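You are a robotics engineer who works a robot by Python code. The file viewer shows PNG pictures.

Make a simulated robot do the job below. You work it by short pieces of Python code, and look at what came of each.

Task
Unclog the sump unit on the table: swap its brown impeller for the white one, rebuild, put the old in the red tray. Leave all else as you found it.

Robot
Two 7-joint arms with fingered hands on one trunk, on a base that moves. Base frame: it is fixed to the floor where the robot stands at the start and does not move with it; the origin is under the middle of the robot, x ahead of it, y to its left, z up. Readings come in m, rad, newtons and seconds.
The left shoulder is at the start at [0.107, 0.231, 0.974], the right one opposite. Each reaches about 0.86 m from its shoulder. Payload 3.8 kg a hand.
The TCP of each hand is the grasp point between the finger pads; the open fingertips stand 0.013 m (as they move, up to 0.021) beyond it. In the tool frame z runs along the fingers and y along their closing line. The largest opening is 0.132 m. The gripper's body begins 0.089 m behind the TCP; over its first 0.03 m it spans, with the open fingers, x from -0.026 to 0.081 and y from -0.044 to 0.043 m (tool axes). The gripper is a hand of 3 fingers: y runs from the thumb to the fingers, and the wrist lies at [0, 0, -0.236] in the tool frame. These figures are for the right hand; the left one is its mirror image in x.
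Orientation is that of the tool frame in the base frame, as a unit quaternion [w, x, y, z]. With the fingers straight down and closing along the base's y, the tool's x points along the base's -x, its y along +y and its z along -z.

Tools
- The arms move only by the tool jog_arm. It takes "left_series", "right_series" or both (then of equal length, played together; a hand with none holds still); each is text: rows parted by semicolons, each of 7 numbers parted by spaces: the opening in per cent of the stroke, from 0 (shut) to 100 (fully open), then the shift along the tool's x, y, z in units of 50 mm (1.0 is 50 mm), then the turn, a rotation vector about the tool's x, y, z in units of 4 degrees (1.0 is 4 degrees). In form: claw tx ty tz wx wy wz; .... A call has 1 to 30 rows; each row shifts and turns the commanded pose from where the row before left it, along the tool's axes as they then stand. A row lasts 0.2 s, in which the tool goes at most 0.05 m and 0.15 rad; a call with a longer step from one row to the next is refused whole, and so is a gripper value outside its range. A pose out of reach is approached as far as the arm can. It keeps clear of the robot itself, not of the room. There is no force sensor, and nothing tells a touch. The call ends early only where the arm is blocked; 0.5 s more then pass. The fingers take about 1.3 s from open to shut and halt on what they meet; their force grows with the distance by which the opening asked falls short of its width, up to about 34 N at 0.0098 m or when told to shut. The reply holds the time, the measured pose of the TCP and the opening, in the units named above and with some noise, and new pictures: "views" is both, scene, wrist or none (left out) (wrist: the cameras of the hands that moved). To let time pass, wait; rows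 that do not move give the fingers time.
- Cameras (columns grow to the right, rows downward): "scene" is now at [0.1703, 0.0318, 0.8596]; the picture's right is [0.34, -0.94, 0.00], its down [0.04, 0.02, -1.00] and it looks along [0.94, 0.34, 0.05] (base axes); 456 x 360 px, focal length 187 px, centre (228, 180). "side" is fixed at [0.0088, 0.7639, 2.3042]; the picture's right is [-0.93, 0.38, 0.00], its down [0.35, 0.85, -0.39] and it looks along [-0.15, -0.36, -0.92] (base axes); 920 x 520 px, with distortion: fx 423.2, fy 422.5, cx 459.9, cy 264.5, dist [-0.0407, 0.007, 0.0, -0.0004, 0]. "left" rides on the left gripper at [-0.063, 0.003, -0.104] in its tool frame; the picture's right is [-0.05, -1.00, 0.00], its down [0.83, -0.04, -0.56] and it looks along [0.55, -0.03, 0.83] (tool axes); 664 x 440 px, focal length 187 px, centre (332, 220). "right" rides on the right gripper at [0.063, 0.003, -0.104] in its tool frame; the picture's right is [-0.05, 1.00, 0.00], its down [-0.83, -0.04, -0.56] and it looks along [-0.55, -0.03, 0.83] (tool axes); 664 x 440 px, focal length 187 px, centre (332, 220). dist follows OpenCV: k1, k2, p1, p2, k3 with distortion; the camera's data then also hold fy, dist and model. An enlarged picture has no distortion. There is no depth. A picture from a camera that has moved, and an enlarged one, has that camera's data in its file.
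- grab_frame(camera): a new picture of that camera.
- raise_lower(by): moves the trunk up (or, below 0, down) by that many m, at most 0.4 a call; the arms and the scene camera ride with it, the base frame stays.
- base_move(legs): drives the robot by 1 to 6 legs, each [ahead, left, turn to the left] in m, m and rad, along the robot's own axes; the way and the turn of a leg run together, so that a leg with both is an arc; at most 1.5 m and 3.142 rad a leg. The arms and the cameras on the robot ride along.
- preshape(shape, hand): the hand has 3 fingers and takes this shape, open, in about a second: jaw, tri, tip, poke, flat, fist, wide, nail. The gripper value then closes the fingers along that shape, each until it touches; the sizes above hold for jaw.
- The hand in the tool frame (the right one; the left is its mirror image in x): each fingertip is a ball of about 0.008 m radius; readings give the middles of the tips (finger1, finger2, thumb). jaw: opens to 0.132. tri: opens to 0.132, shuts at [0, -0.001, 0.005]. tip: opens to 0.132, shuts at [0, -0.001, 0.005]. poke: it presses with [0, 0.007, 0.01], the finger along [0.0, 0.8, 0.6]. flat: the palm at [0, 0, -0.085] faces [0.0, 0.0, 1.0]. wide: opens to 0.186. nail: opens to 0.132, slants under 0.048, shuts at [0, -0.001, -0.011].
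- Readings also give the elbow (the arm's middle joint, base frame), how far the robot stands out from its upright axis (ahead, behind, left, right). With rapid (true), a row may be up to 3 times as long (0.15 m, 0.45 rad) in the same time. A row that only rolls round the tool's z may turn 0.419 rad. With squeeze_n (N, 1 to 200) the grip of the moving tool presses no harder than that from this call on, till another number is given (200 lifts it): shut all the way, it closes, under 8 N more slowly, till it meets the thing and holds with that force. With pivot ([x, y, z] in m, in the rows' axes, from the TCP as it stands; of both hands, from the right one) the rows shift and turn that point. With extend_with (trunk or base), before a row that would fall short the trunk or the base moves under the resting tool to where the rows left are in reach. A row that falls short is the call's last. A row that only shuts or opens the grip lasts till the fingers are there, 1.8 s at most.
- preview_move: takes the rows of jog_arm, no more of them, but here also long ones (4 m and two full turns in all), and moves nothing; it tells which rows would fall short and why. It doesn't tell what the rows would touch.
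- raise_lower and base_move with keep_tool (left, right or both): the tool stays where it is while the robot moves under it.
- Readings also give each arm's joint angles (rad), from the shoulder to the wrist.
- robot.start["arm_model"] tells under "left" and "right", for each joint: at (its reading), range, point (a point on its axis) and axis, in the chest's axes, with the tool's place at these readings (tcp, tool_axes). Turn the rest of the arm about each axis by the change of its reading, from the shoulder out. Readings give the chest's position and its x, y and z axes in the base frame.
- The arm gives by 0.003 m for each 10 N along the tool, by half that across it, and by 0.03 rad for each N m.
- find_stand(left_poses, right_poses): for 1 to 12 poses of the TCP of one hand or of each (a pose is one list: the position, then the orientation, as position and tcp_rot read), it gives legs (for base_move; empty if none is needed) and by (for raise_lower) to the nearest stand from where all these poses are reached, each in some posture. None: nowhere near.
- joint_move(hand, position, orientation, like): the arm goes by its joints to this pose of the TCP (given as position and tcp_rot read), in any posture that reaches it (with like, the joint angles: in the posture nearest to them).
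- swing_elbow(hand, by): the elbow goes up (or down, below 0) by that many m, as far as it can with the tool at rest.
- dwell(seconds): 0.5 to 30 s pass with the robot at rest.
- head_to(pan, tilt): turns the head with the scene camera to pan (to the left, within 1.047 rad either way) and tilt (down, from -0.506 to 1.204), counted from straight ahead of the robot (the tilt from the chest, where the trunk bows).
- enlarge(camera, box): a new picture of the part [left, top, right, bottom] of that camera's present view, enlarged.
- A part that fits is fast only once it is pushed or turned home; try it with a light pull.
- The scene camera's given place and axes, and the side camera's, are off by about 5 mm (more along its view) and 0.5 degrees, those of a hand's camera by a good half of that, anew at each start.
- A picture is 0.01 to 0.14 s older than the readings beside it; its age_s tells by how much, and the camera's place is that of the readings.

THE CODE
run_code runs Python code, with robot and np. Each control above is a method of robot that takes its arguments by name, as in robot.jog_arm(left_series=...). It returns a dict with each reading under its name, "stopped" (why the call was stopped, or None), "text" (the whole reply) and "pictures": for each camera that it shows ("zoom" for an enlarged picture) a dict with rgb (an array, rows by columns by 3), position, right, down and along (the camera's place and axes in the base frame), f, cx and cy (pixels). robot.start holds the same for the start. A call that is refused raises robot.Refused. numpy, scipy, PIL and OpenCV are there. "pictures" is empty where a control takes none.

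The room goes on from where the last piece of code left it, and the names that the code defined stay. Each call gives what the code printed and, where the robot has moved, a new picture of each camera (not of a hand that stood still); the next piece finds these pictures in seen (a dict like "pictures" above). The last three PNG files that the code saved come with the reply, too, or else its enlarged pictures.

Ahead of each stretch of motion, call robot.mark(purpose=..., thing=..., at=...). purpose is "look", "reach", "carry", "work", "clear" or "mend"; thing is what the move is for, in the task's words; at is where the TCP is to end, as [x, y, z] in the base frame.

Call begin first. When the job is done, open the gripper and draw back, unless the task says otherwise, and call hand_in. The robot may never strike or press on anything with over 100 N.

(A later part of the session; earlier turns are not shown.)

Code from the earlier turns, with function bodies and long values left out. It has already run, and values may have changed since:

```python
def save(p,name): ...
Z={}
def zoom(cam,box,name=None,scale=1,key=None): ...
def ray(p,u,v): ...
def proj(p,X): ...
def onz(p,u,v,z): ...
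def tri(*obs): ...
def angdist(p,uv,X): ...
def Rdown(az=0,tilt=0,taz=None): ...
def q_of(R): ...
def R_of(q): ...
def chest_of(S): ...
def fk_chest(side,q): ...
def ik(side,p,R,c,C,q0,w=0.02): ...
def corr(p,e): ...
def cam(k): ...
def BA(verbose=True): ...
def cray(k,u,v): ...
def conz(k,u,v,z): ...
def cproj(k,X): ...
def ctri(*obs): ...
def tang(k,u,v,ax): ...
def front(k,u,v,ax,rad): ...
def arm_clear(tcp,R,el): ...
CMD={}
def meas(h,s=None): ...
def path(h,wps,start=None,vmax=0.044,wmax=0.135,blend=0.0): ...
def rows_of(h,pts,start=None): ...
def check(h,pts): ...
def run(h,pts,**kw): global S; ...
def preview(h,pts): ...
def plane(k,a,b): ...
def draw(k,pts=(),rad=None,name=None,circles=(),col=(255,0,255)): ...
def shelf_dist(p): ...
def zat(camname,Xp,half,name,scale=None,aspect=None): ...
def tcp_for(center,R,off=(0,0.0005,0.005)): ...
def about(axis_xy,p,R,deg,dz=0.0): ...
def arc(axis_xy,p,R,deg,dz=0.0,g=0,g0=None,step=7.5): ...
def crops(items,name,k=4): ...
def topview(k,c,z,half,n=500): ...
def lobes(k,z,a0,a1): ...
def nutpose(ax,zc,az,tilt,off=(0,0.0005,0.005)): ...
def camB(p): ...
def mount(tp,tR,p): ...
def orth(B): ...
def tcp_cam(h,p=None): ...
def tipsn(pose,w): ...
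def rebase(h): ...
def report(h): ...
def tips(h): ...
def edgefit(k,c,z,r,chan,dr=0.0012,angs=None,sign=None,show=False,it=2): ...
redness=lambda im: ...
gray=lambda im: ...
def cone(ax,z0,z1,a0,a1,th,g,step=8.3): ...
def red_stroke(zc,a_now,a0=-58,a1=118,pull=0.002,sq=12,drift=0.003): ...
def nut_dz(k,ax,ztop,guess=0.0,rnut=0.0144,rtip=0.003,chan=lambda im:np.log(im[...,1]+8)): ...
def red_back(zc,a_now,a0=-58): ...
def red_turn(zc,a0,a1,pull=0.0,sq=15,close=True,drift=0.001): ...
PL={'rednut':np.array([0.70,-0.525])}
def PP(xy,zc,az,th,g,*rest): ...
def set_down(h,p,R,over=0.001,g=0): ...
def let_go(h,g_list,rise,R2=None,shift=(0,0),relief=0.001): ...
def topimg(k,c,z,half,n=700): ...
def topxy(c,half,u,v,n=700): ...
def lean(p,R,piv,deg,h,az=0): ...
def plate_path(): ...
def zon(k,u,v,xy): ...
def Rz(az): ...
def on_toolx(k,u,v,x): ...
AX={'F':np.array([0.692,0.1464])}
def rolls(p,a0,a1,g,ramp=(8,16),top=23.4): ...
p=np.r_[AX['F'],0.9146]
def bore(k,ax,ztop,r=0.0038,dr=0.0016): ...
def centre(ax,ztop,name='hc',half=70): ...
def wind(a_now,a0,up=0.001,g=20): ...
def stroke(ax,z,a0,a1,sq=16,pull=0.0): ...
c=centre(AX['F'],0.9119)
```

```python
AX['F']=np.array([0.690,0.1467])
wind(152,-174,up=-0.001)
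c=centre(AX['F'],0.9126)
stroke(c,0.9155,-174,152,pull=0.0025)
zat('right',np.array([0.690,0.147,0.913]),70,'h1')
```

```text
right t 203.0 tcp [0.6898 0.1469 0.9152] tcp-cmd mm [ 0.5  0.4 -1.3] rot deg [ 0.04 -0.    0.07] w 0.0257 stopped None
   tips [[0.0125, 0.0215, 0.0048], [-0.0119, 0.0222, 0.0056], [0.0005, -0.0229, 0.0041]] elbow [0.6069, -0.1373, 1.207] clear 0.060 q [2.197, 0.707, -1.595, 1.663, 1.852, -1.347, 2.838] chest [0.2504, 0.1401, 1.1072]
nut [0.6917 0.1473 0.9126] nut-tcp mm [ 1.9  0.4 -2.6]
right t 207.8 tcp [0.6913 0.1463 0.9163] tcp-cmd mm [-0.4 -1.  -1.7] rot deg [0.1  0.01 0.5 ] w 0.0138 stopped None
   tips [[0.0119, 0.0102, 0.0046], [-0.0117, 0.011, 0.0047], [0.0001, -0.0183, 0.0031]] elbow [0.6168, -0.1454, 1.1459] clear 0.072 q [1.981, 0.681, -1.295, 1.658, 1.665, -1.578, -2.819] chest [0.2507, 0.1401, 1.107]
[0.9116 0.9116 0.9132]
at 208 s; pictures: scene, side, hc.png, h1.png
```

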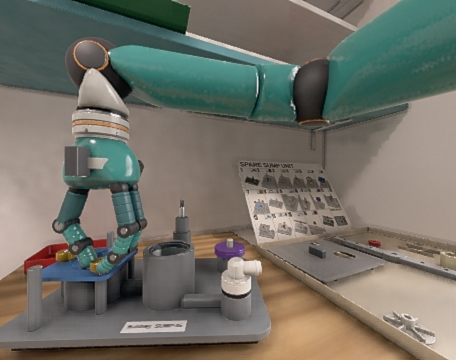

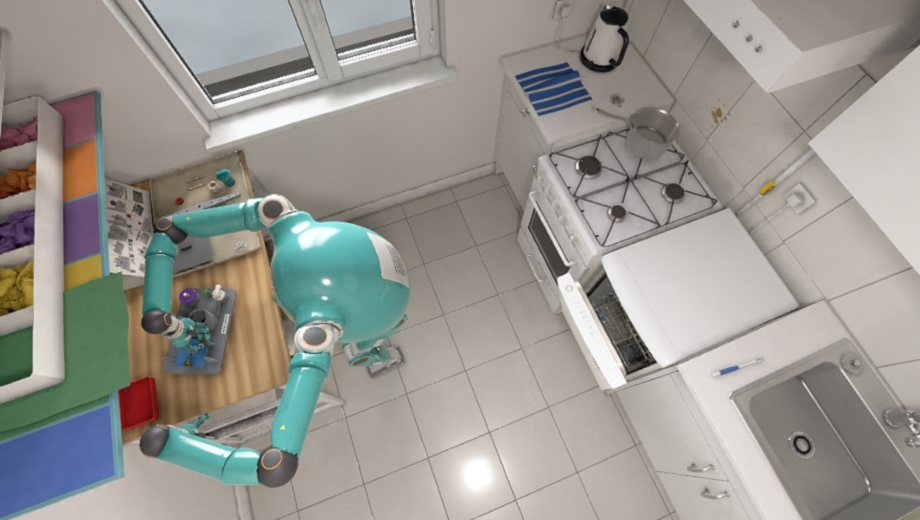

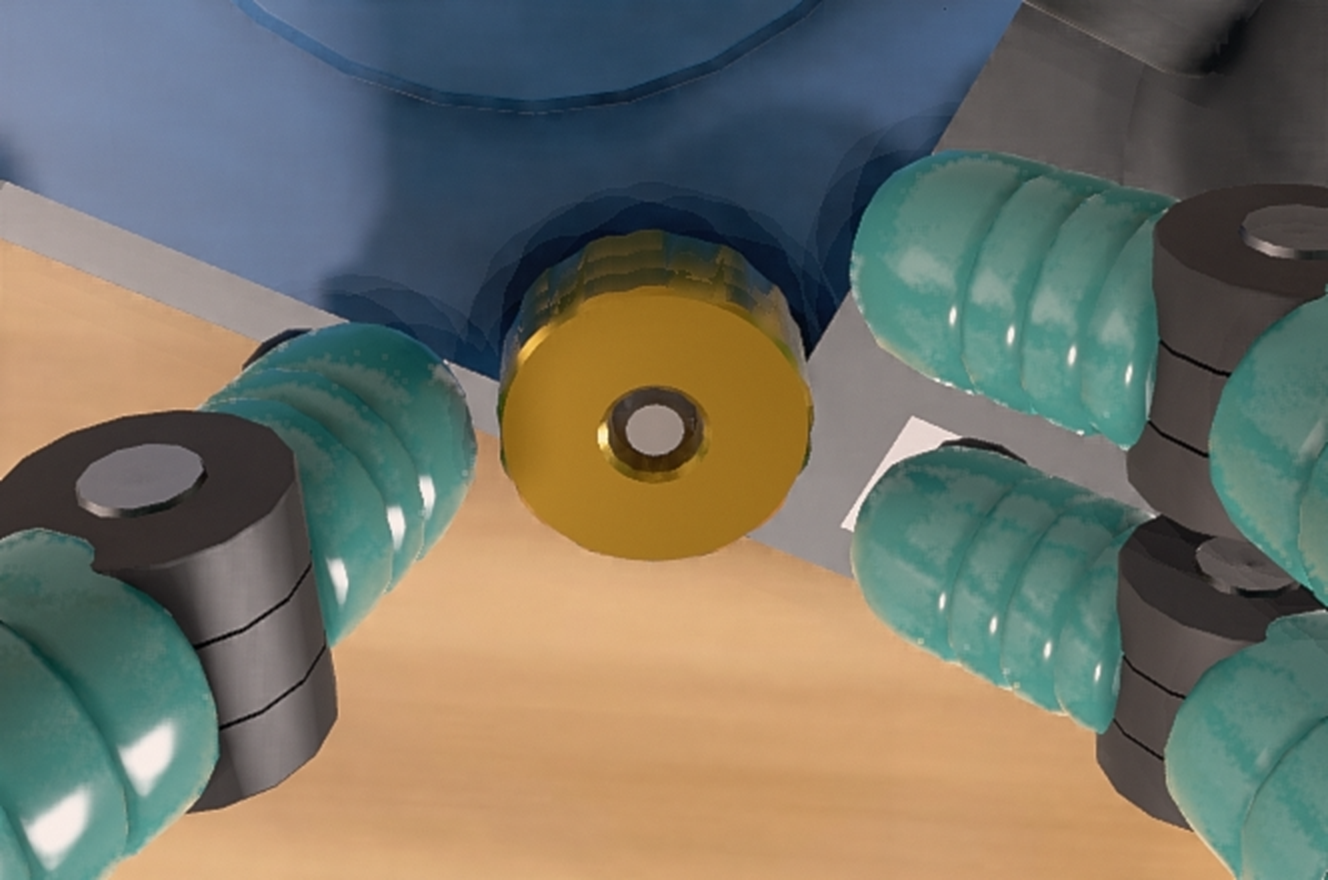

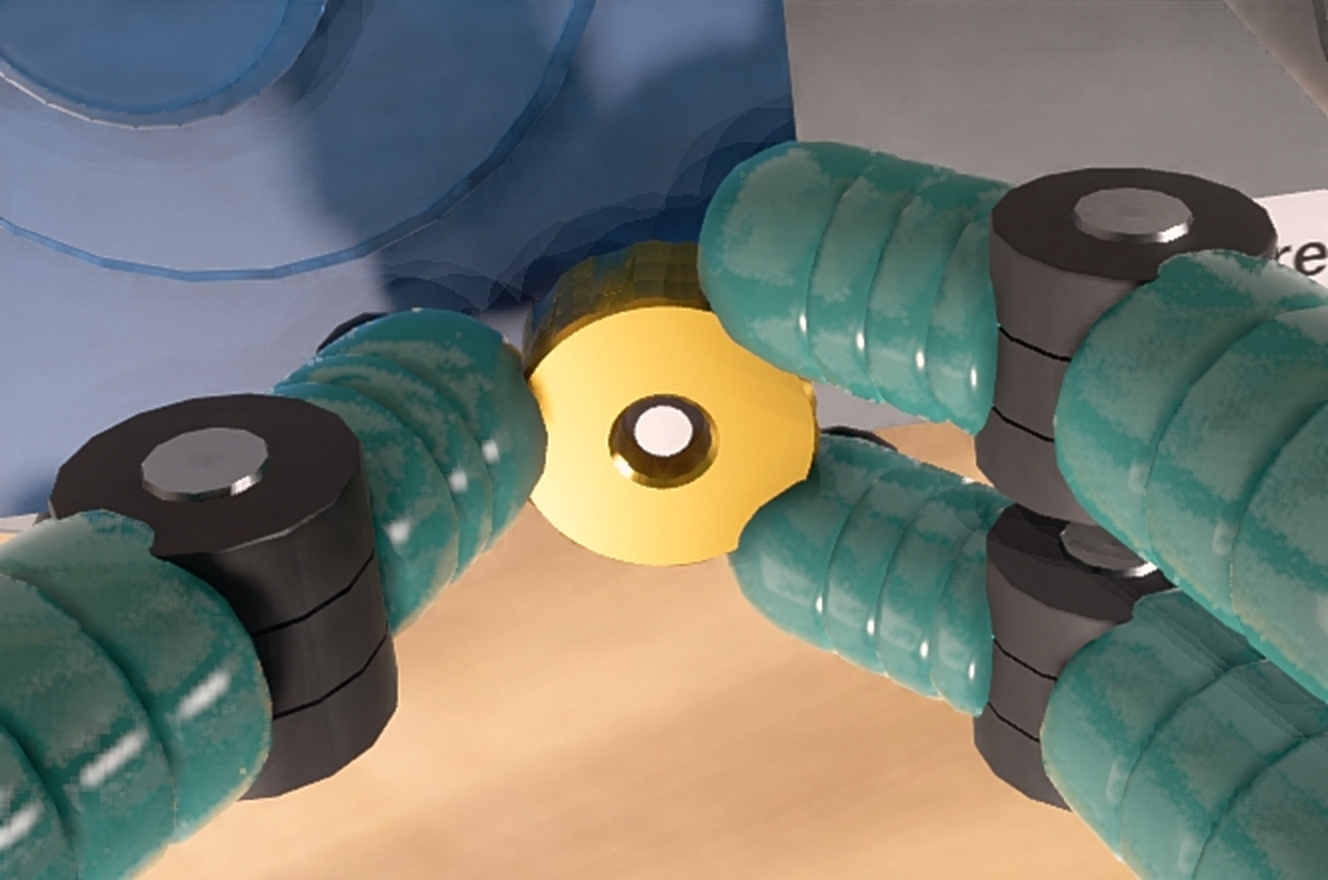

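```python
yel=lambda im:(im[...,0]-im[...,2])/(im.sum(-1)+30)*300
def nut3d(k,ax,ztop,r0=0.01075):
    c,b=bore(k,ax,ztop); o=cam(k)['position']; d=c[:2]-o[:2]; az=np.degrees(np.arctan2(d[1],d[0]))
    cc,r,e=edgefit(k,c[:2],ztop,r0,yel,dr=0.0011,it=3,angs=az+np.arange(-100,101,2.5))
    X=o+(np.r_[cc,ztop]-o)*r0/r
    return X,r,e
for k,z in (('h_F0',0.911),('hc',0.9126)): print(nut3d(k,AX['F'],z))
def centre(ax,ztop,name='hc',half=70):
    "returns the nut's top centre in the (noisy) frame of this picture; CMD is set to that picture's pose"
    fr=robot.grab_frame(camera='right')['pictures']['right']; pose=tcp_cam('right',fr)
    zat('right',np.r_[ax[:2],ztop],half,name)
    c,r,e=nut3d(name,ax,ztop); CMD['right']=pose
    print('nut',np.round(c,4),'nut-tcp mm',np.round((c-pose[0])*1000,1),'fit %.2f'%(e*1000))
    assert np.linalg.norm(c[:2]-ax[:2])<0.007 and abs(c[2]-ztop)<0.004
    return c
wind(152,-174,up=-0.001)
c=centre(AX['F'],0.9133)
```

```text
(array([0.6918, 0.1446, 0.9115]), np.float64(0.010803794565954835), 6.517487557552645e-05)
(array([0.6916, 0.1472, 0.9138]), np.float64(0.010876608521469298), 6.330242130469371e-05)
right t 211.5 tcp [0.6925 0.1476 0.9179] tcp-cmd mm [0.8 0.3 0.9] rot deg [ 0.06  0.21 -0.04] w 0.0274 stopped None
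   tips [[0.0123, 0.0209, 0.0048], [-0.0123, 0.0214, 0.0044], [0.0005, -0.0224, 0.0047]] elbow [0.6055, -0.1333, 1.2099] clear 0.056 q [2.206, 0.705, -1.6, 1.651, 1.864, -1.349, 2.827] chest [0.2507, 0.1403, 1.1069]
nut [0.6912 0.1471 0.9143] nut-tcp mm [-1.3 -0.4 -3.6] fit 0.07
at 211 s; pictures: scene, right, side, hc.png
```

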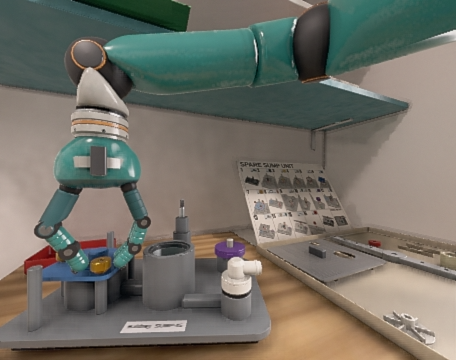

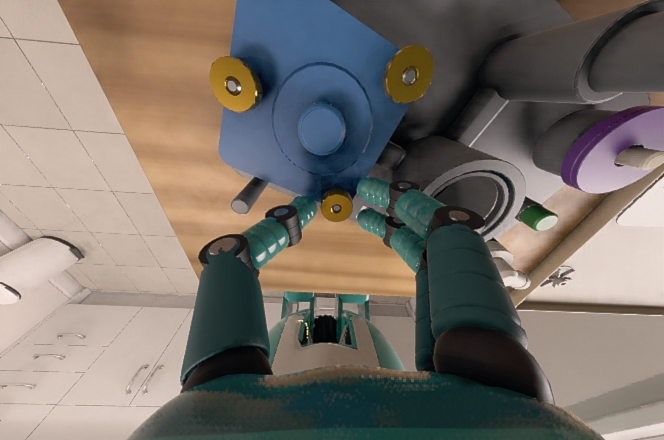

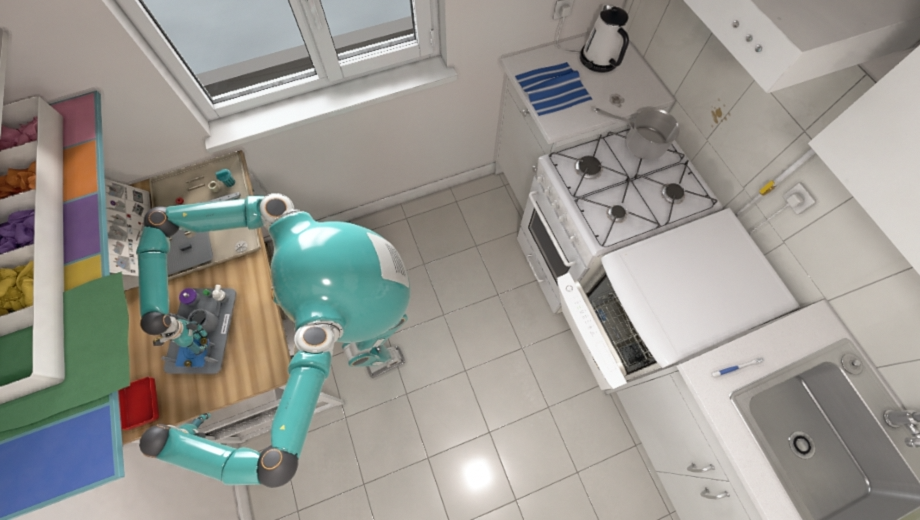

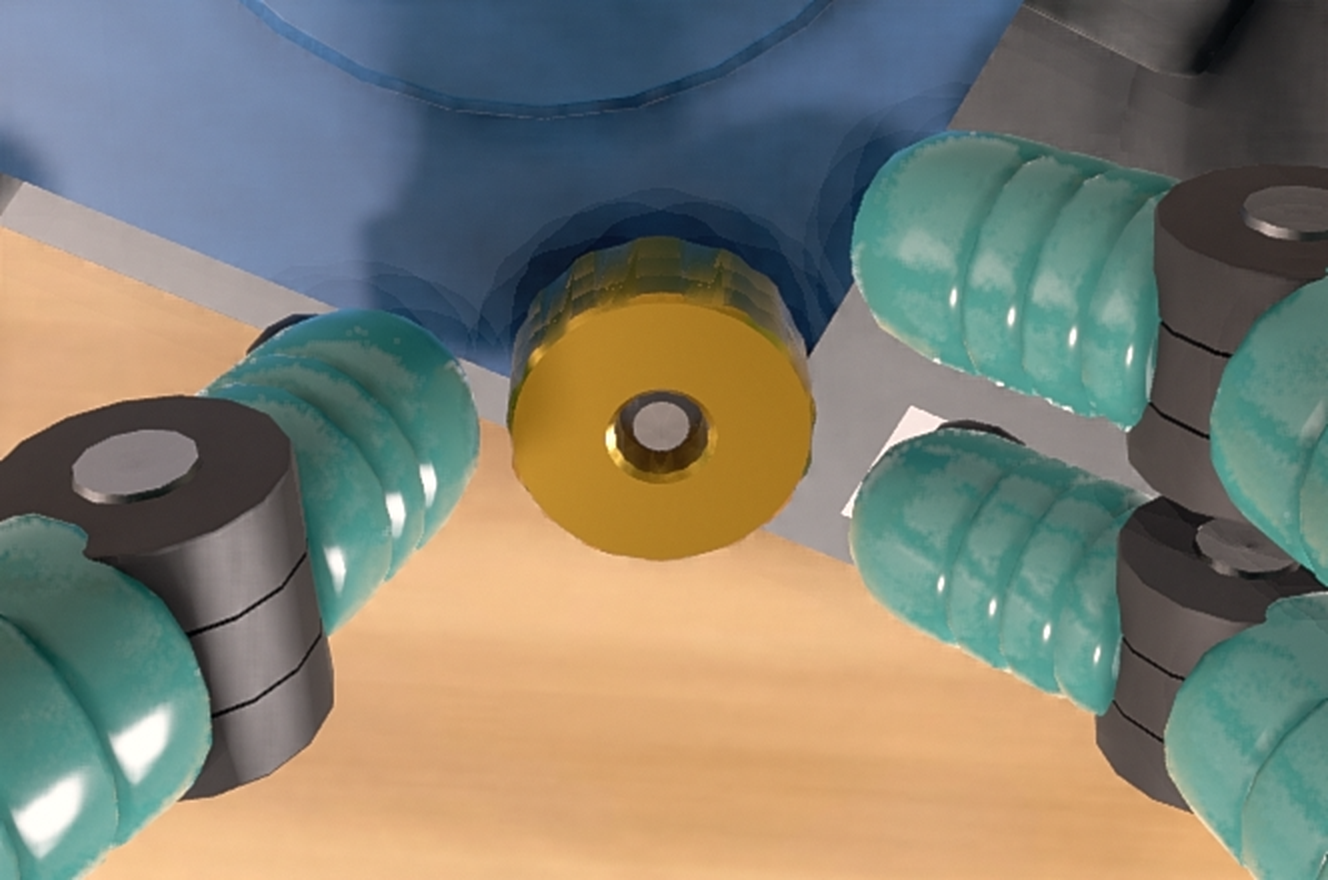

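```python
stroke(c,c[2]+0.002,-174,152,pull=0.003)
zat('right',np.array([0.690,0.147,0.913]),70,'h1')
zat('scene',np.array([0.70,0.15,0.915]),50,'s1')
```

```text
right t 216.2 tcp [0.6909 0.1468 0.9171] tcp-cmd mm [-0.3 -0.3 -2.2] rot deg [-0.02 -0.11  0.52] w 0.0154 stopped None
   tips [[0.0126, 0.0114, 0.0046], [-0.0127, 0.0088, 0.0038], [0.0002, -0.0183, 0.0022]] elbow [0.6178, -0.1409, 1.1521] clear 0.072 q [1.997, 0.684, -1.299, 1.663, 1.674, -1.578, -2.813] chest [0.2512, 0.1398, 1.1033]
[0.9125 0.9133 0.9149]
at 216 s; pictures: scene, right, side, h1.png, s1.png
```

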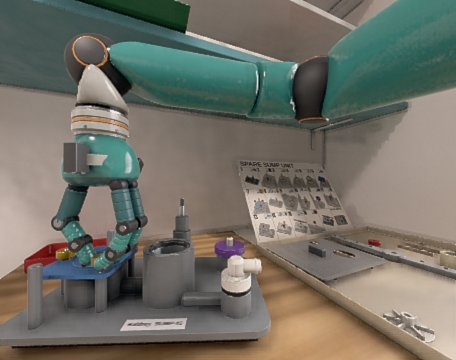

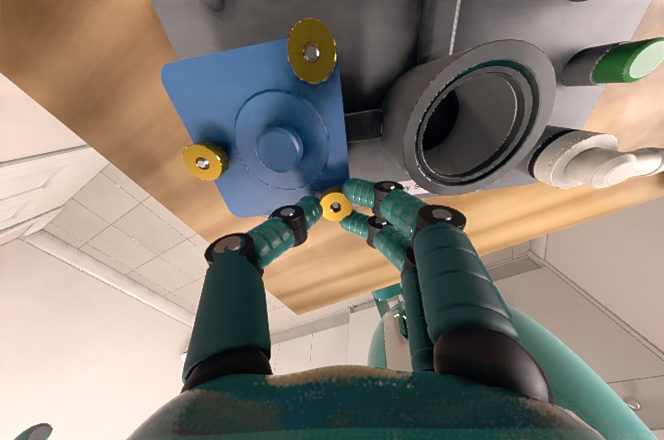

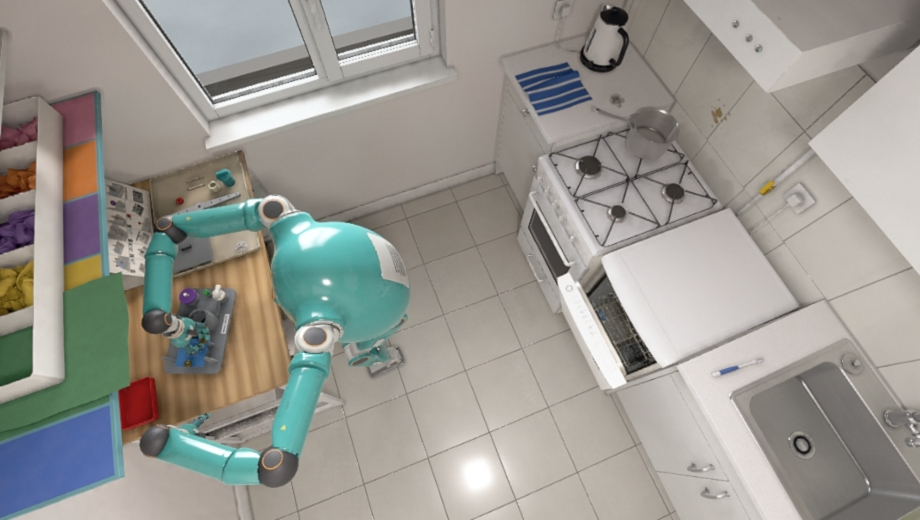

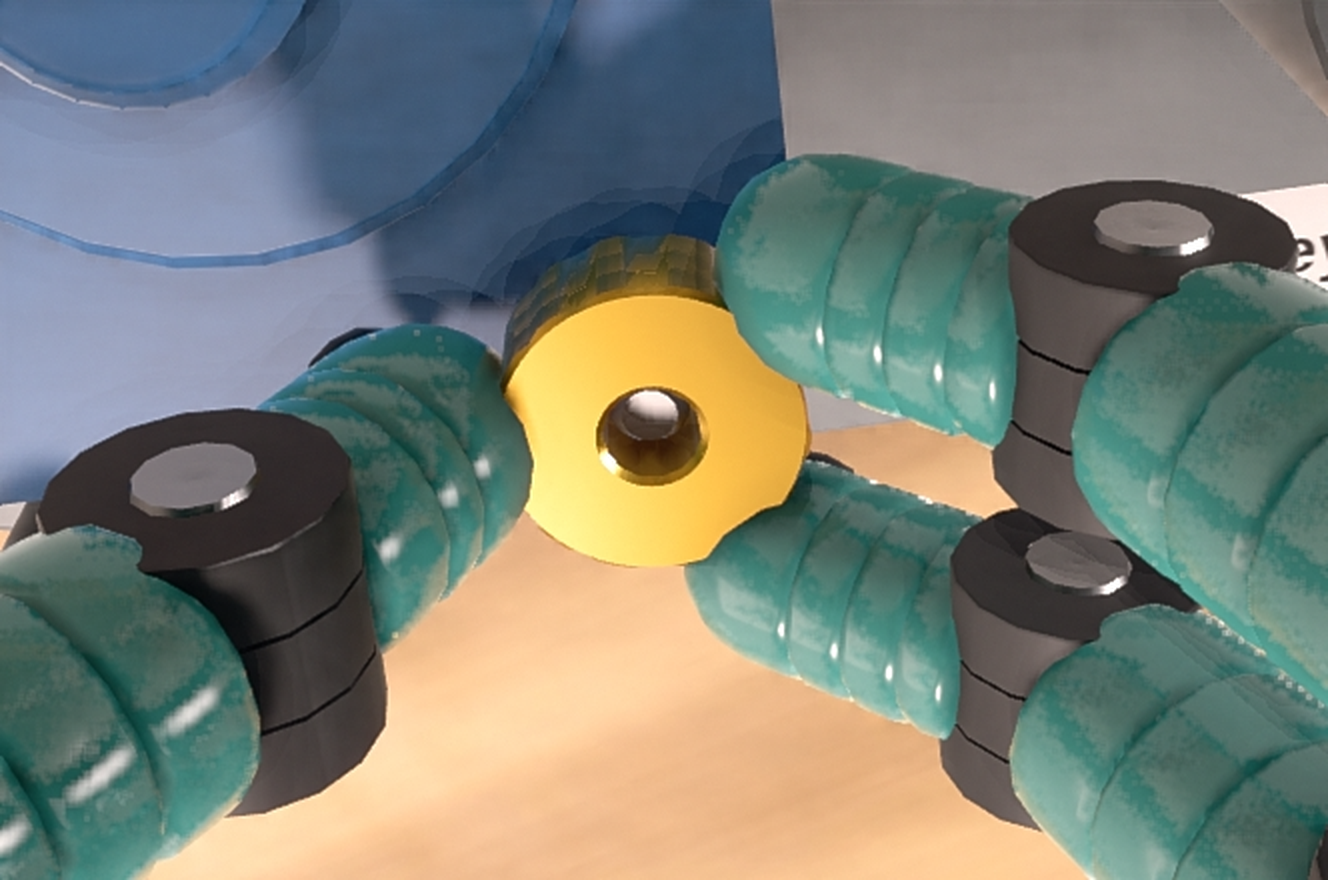

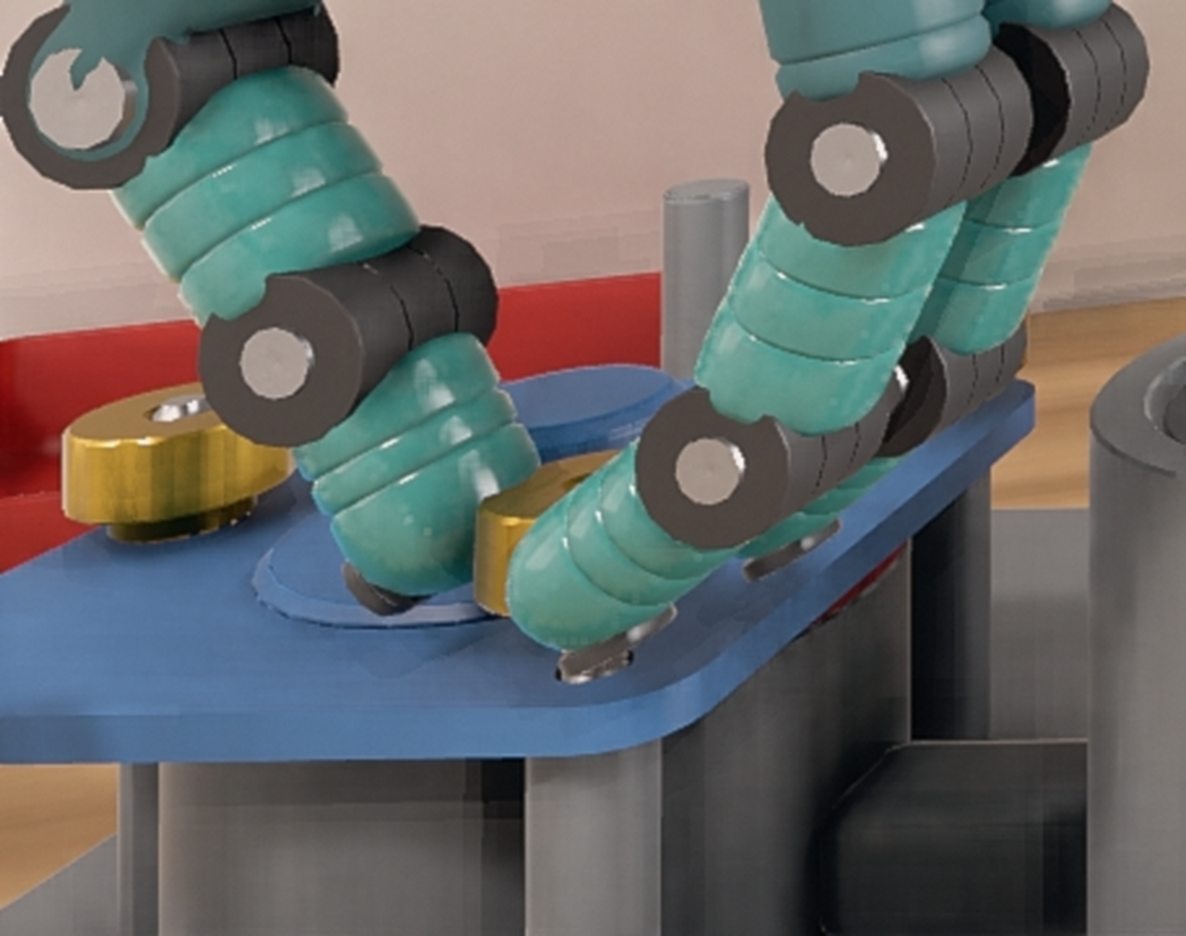

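```python
PL['nF']=np.array([0.603,-0.30]); PL['nL']=np.array([0.555,-0.30]); PL['nB']=np.array([0.507,-0.30])
def nut_to_tray(nm,a_now,name):
    t=PL['n'+nm]
    robot.mark(purpose="carry",thing=name,at=[t[0],t[1],0.84])
    p,R=CMD['right']
    W=[(p+[0,0,0.006],R,0,0.004),(p+[0,0,0.018],R,0,0.006),(p+[-0.006,0,0.04],Rz(a_now-8),0,0.025),((0.63,0.03,0.965),Rz(a_now*0.62),0),((t[0]+0.01,-0.17,0.94),Rz(a_now*0.28),0),((t[0],t[1]+0.01,0.885),Rz(6),0),((t[0],t[1],0.852),Rz(0),0,0.02)]
    pts=path('right',W); assert check('right',pts)>0.01
    run('right',pts); rebase('right')
nut_to_tray('F',152,"front brass nut of the pump cover")
zat('right',CMD['right'][0]-[0,0,0.003],70,'h1')
zat('scene',CMD['right'][0]-[0,0,0.01],36,'s1')
```

```text
rows 27 shelf clearance 0.036 at row 5 ik err 0.0001 q [ 1.64  1.94 -1.51  2.07  1.72 -1.2  -1.08] elbow [ 0.343 -0.405  1.194]
right t 222.0 tcp [ 0.6055 -0.2999  0.8513] tcp-cmd mm [ 2.5  0.1 -0.7] rot deg [ 0.08 -0.35  0.82] w 0.0149 stopped None
   tips [[0.0126, 0.0114, 0.0046], [-0.0122, 0.009, 0.0054], [0.0002, -0.0183, 0.0022]] elbow [0.3448, -0.4058, 1.1946] clear 0.171 q [1.543, 1.934, -1.415, 2.058, 1.719, -1.183, -1.103] chest [0.2499, 0.1403, 1.1055]
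at 222 s; pictures: scene, right, side, h1.png, s1.png
```

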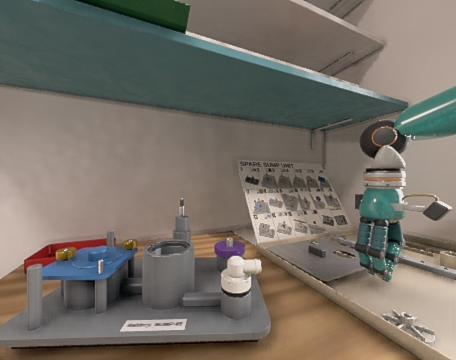

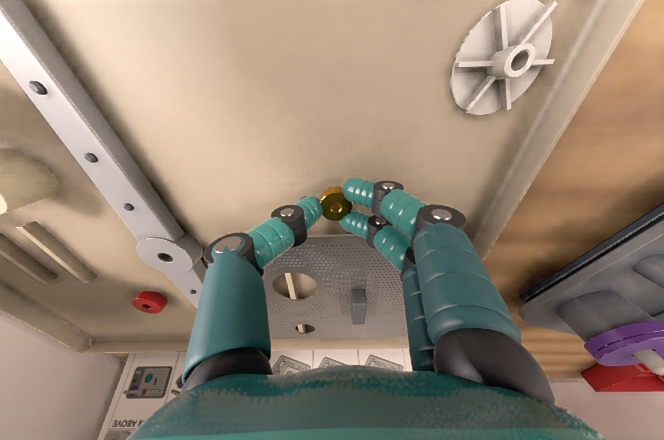

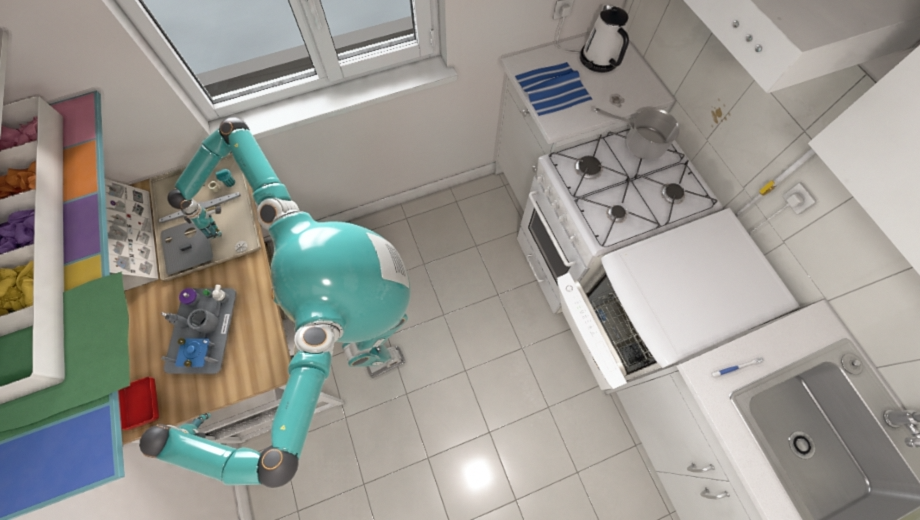

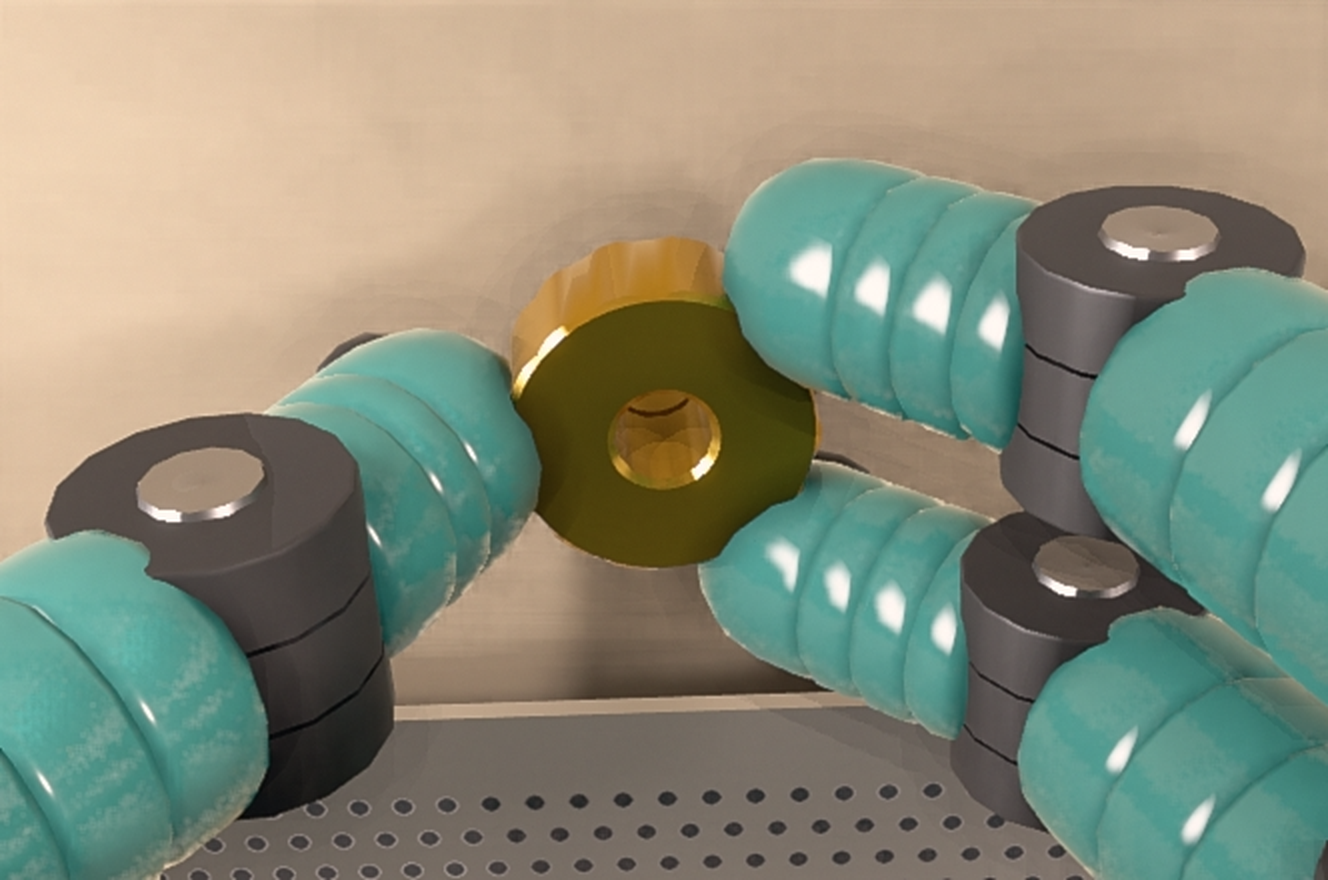

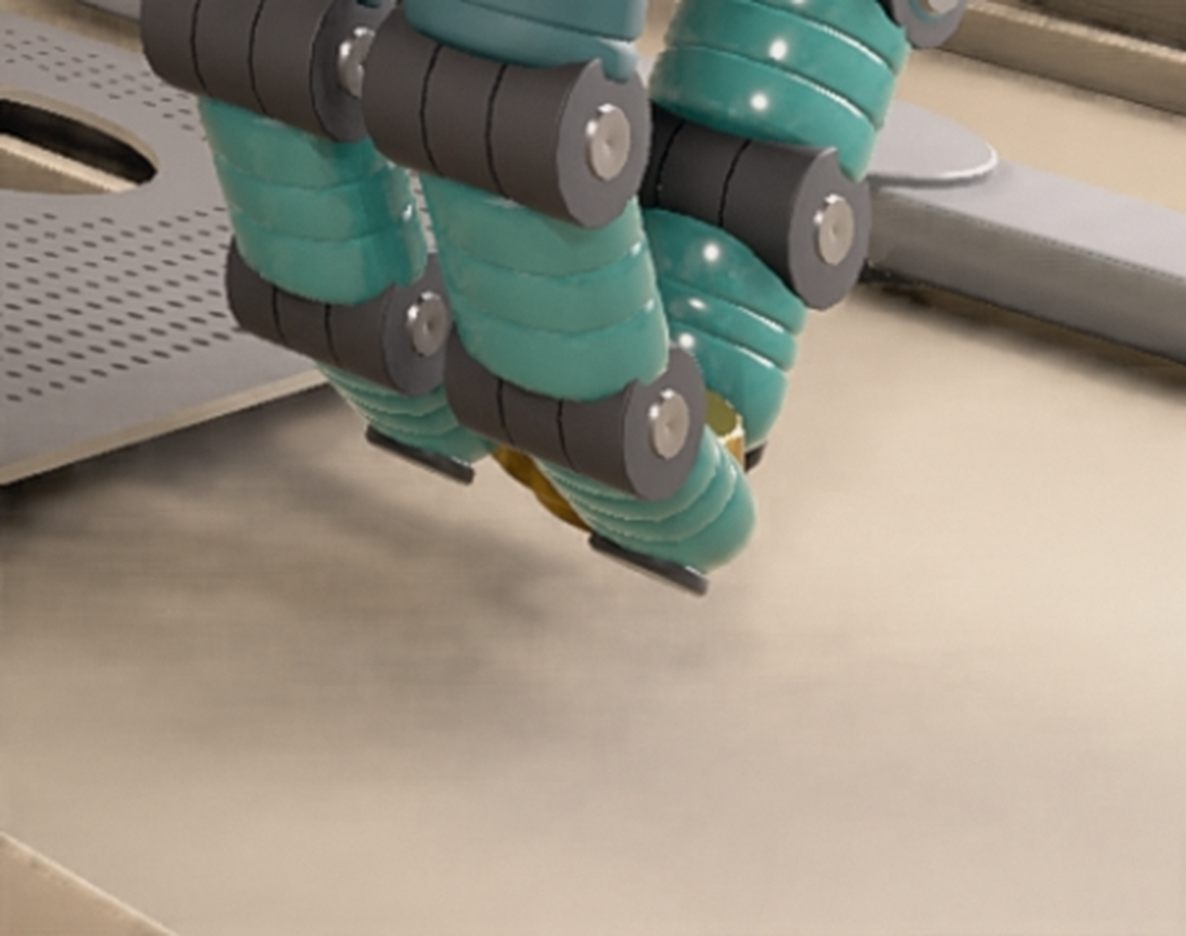

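```python
zoom('right',[420,0,620,133],'wi1',2)
zat('scene',np.array([0.70,0.15,0.905]),40,'s2')
set_down('right',np.r_[PL['nF'],0.8385],Rz(0),over=0.001)
zat('scene',CMD['right'][0]-[0,0,0.01],36,'s1')
```

```text
right t 223.2 tcp [ 0.6035 -0.3022  0.839 ] tcp-cmd mm [ 0.5 -2.2  1.5] rot deg [-0.    0.16 -0.17] w 0.015 stopped None
   tips [[0.0117, 0.0113, 0.0051], [-0.0126, 0.0089, 0.0041], [0.0002, -0.0183, 0.0022]] elbow [0.3489, -0.4056, 1.1909] clear 0.180 q [1.518, 1.918, -1.429, 2.056, 1.7, -1.157, -1.08] chest [0.2496, 0.1407, 1.1056]
at 223 s; pictures: scene, right, side, wi1.png, s2.png, s1.png
```

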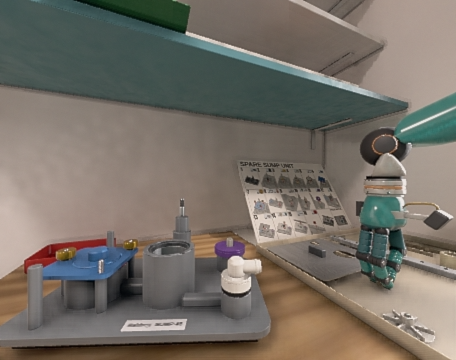

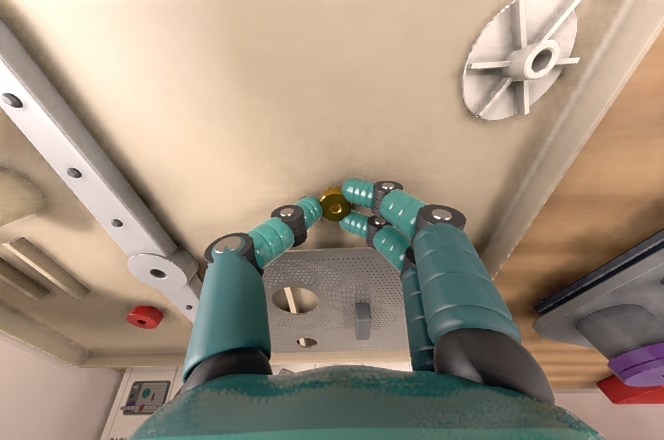

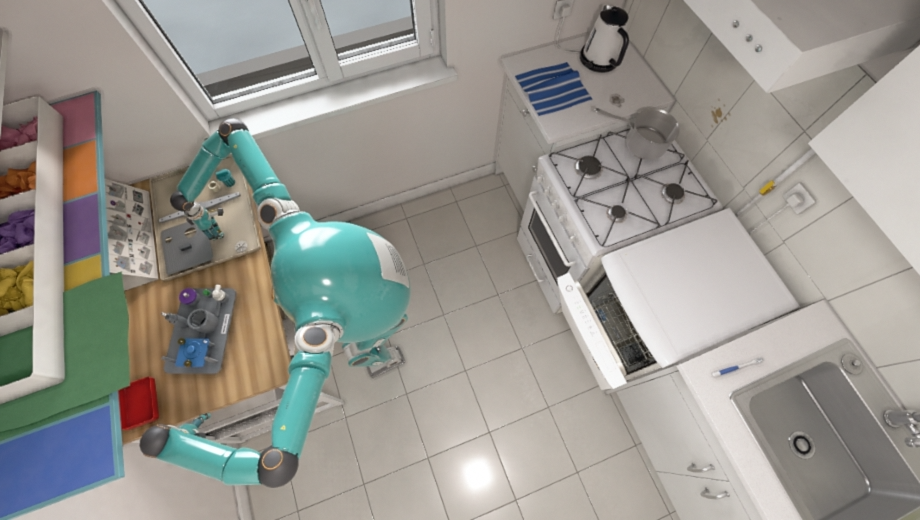

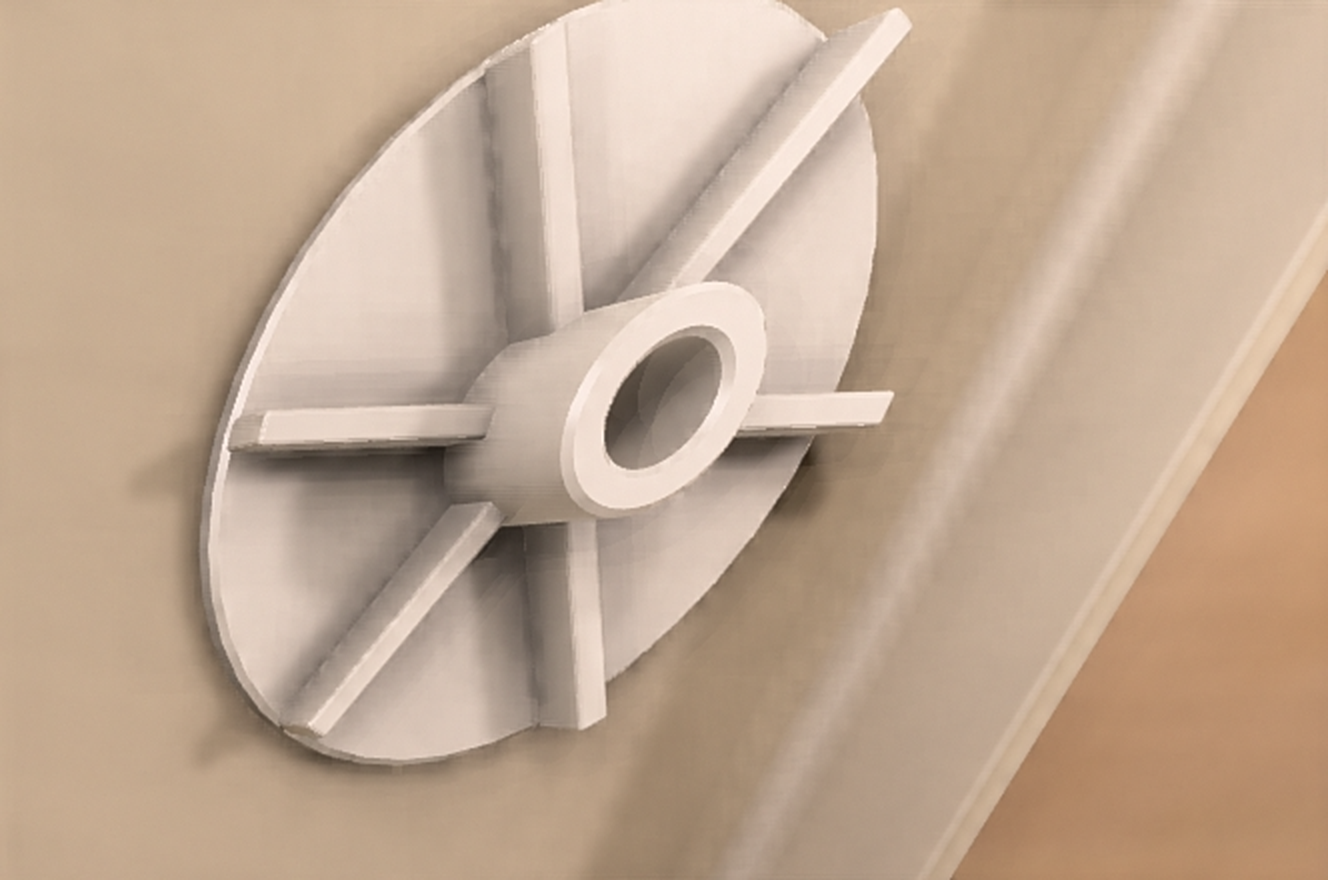

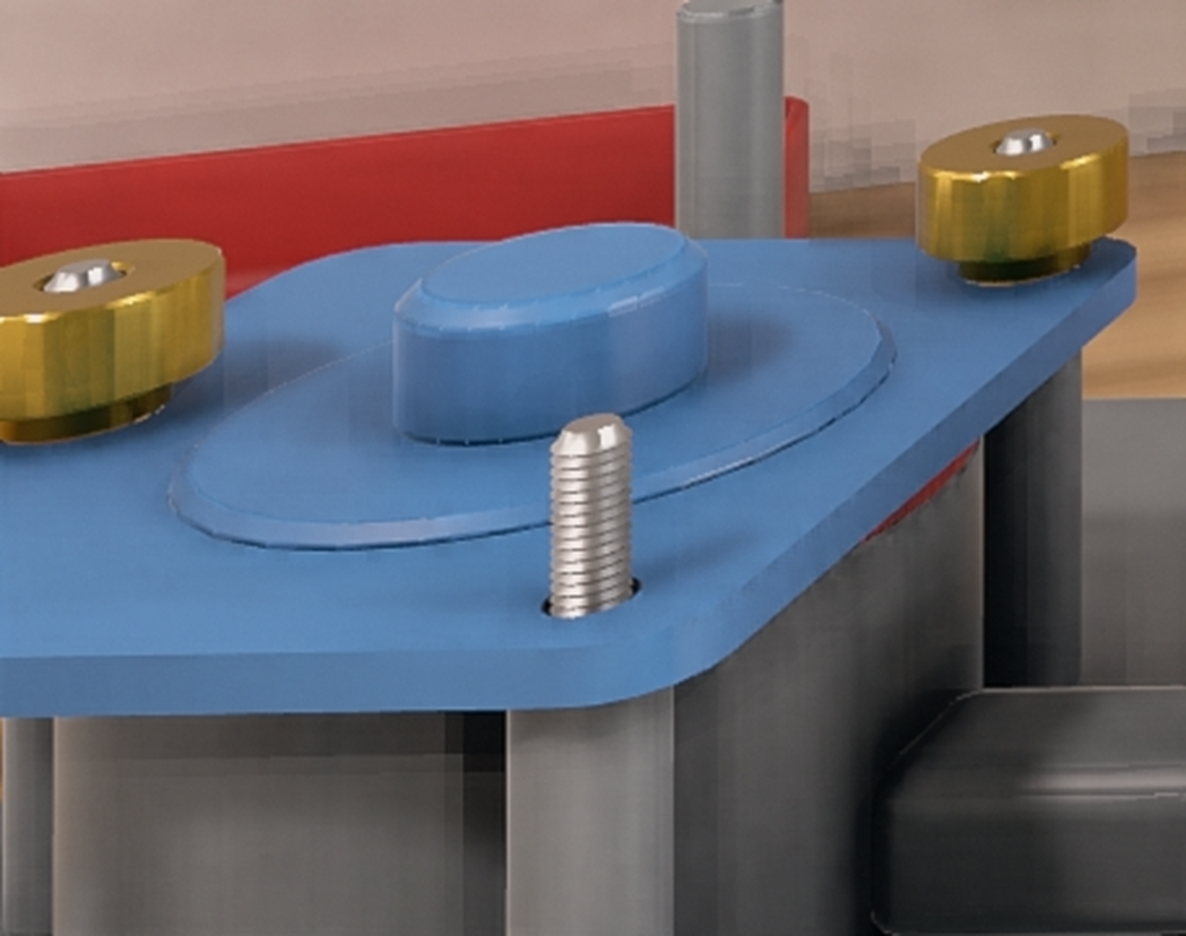

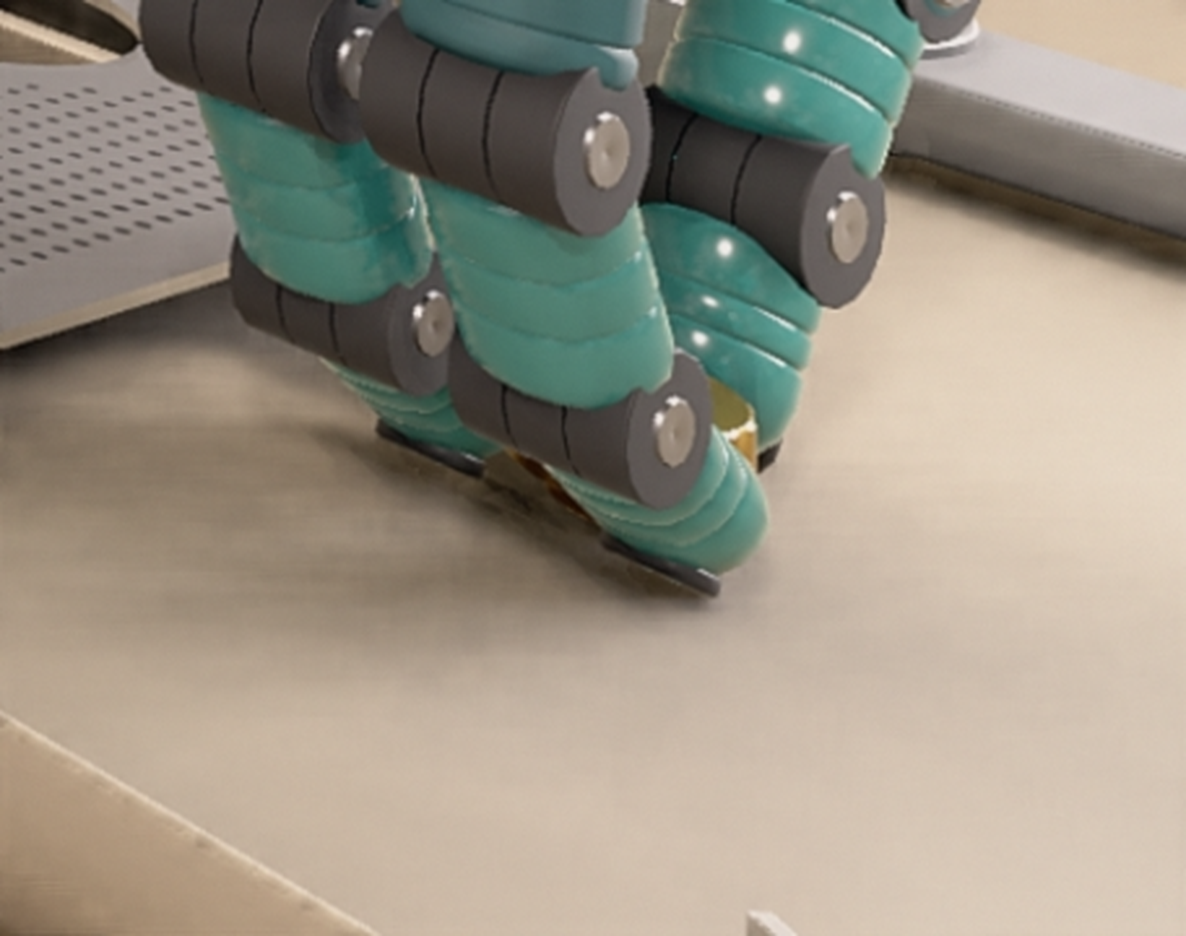

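```python
AX['F']=np.array([0.6915,0.1468]); AX['L']=np.array([0.7552,0.2008]); AX['B']=np.array([0.7638,0.1177])
A0={'F':-174,'L':-185,'B':-188}
def nut_release(nm,name):
    p,R=CMD['right']; PL['n'+nm]=tcp_cam('right')[0][:2]
    robot.mark(purpose="clear",thing=name,at=[p[0],p[1],0.87])
    let_go('right',[14,20],0.03,shift=(0,0.004))
    zat('right',np.r_[PL['n'+nm],0.837],70,'rel'); rebase('right')
def nut_reach(nm,name):
    a=AX[nm]; a0=A0[nm]
    robot.mark(purpose="reach",thing=name,at=[a[0],a[1],0.915])
    p,R=CMD['right']
    W=[((p[0]+0.015,-0.20,0.945),Rz(a0*0.2),20),((0.665,0.0,0.968),Rz(a0*0.55),20),((a[0]-0.022,a[1]-(0.025 if nm!='B' else 0.0),0.955),Rz(a0*0.9),20),((a[0],a[1],0.928),Rz(a0),20)]
    pts=path('right',W); assert check('right',pts)>0.01
    run('right',pts)
nut_release('F',"front brass nut of the pump cover")
nut_reach('L',"left brass nut of the pump cover")
c=centre(AX['L'],0.9113)
```

```text
right t 224.9 tcp [ 0.6036 -0.297   0.8654] tcp-cmd mm [ 0.6 -1.  -2.1] rot deg [-0.05  0.17 -0.12] w 0.0244 stopped None
   tips [[0.0119, 0.019, 0.006], [-0.0117, 0.0199, 0.0054], [-0.0006, -0.0219, 0.004]] elbow [0.3416, -0.4042, 1.197] clear 0.160 q [1.552, 1.943, -1.381, 2.068, 1.742, -1.232, -1.08] chest [0.2498, 0.1405, 1.1055]
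rows 26 shelf clearance 0.022 at row 21 ik err 0.0000 q [ 2.13  0.46 -1.44  1.19  1.78 -1.53  2.84] elbow [ 0.615 -0.063  1.171]
right t 230.6 tcp [0.758  0.2006 0.9299] tcp-cmd mm [ 2.8 -0.2  1.9] rot deg [-0.41 -0.05 -0.28] w 0.0252 stopped None
   tips [[0.0127, 0.0211, 0.0051], [-0.0114, 0.0209, 0.0048], [-0.0006, -0.0219, 0.004]] elbow [0.6132, -0.0563, 1.1894] clear 0.042 q [2.19, 0.464, -1.536, 1.18, 1.862, -1.477, 2.819] chest [0.25, 0.1406, 1.1053]
nut [0.756  0.2008 0.9122] nut-tcp mm [ -2.    0.2 -17.7] fit 0.07
at 231 s; pictures: scene, right, side, rel.png, hc.png
```

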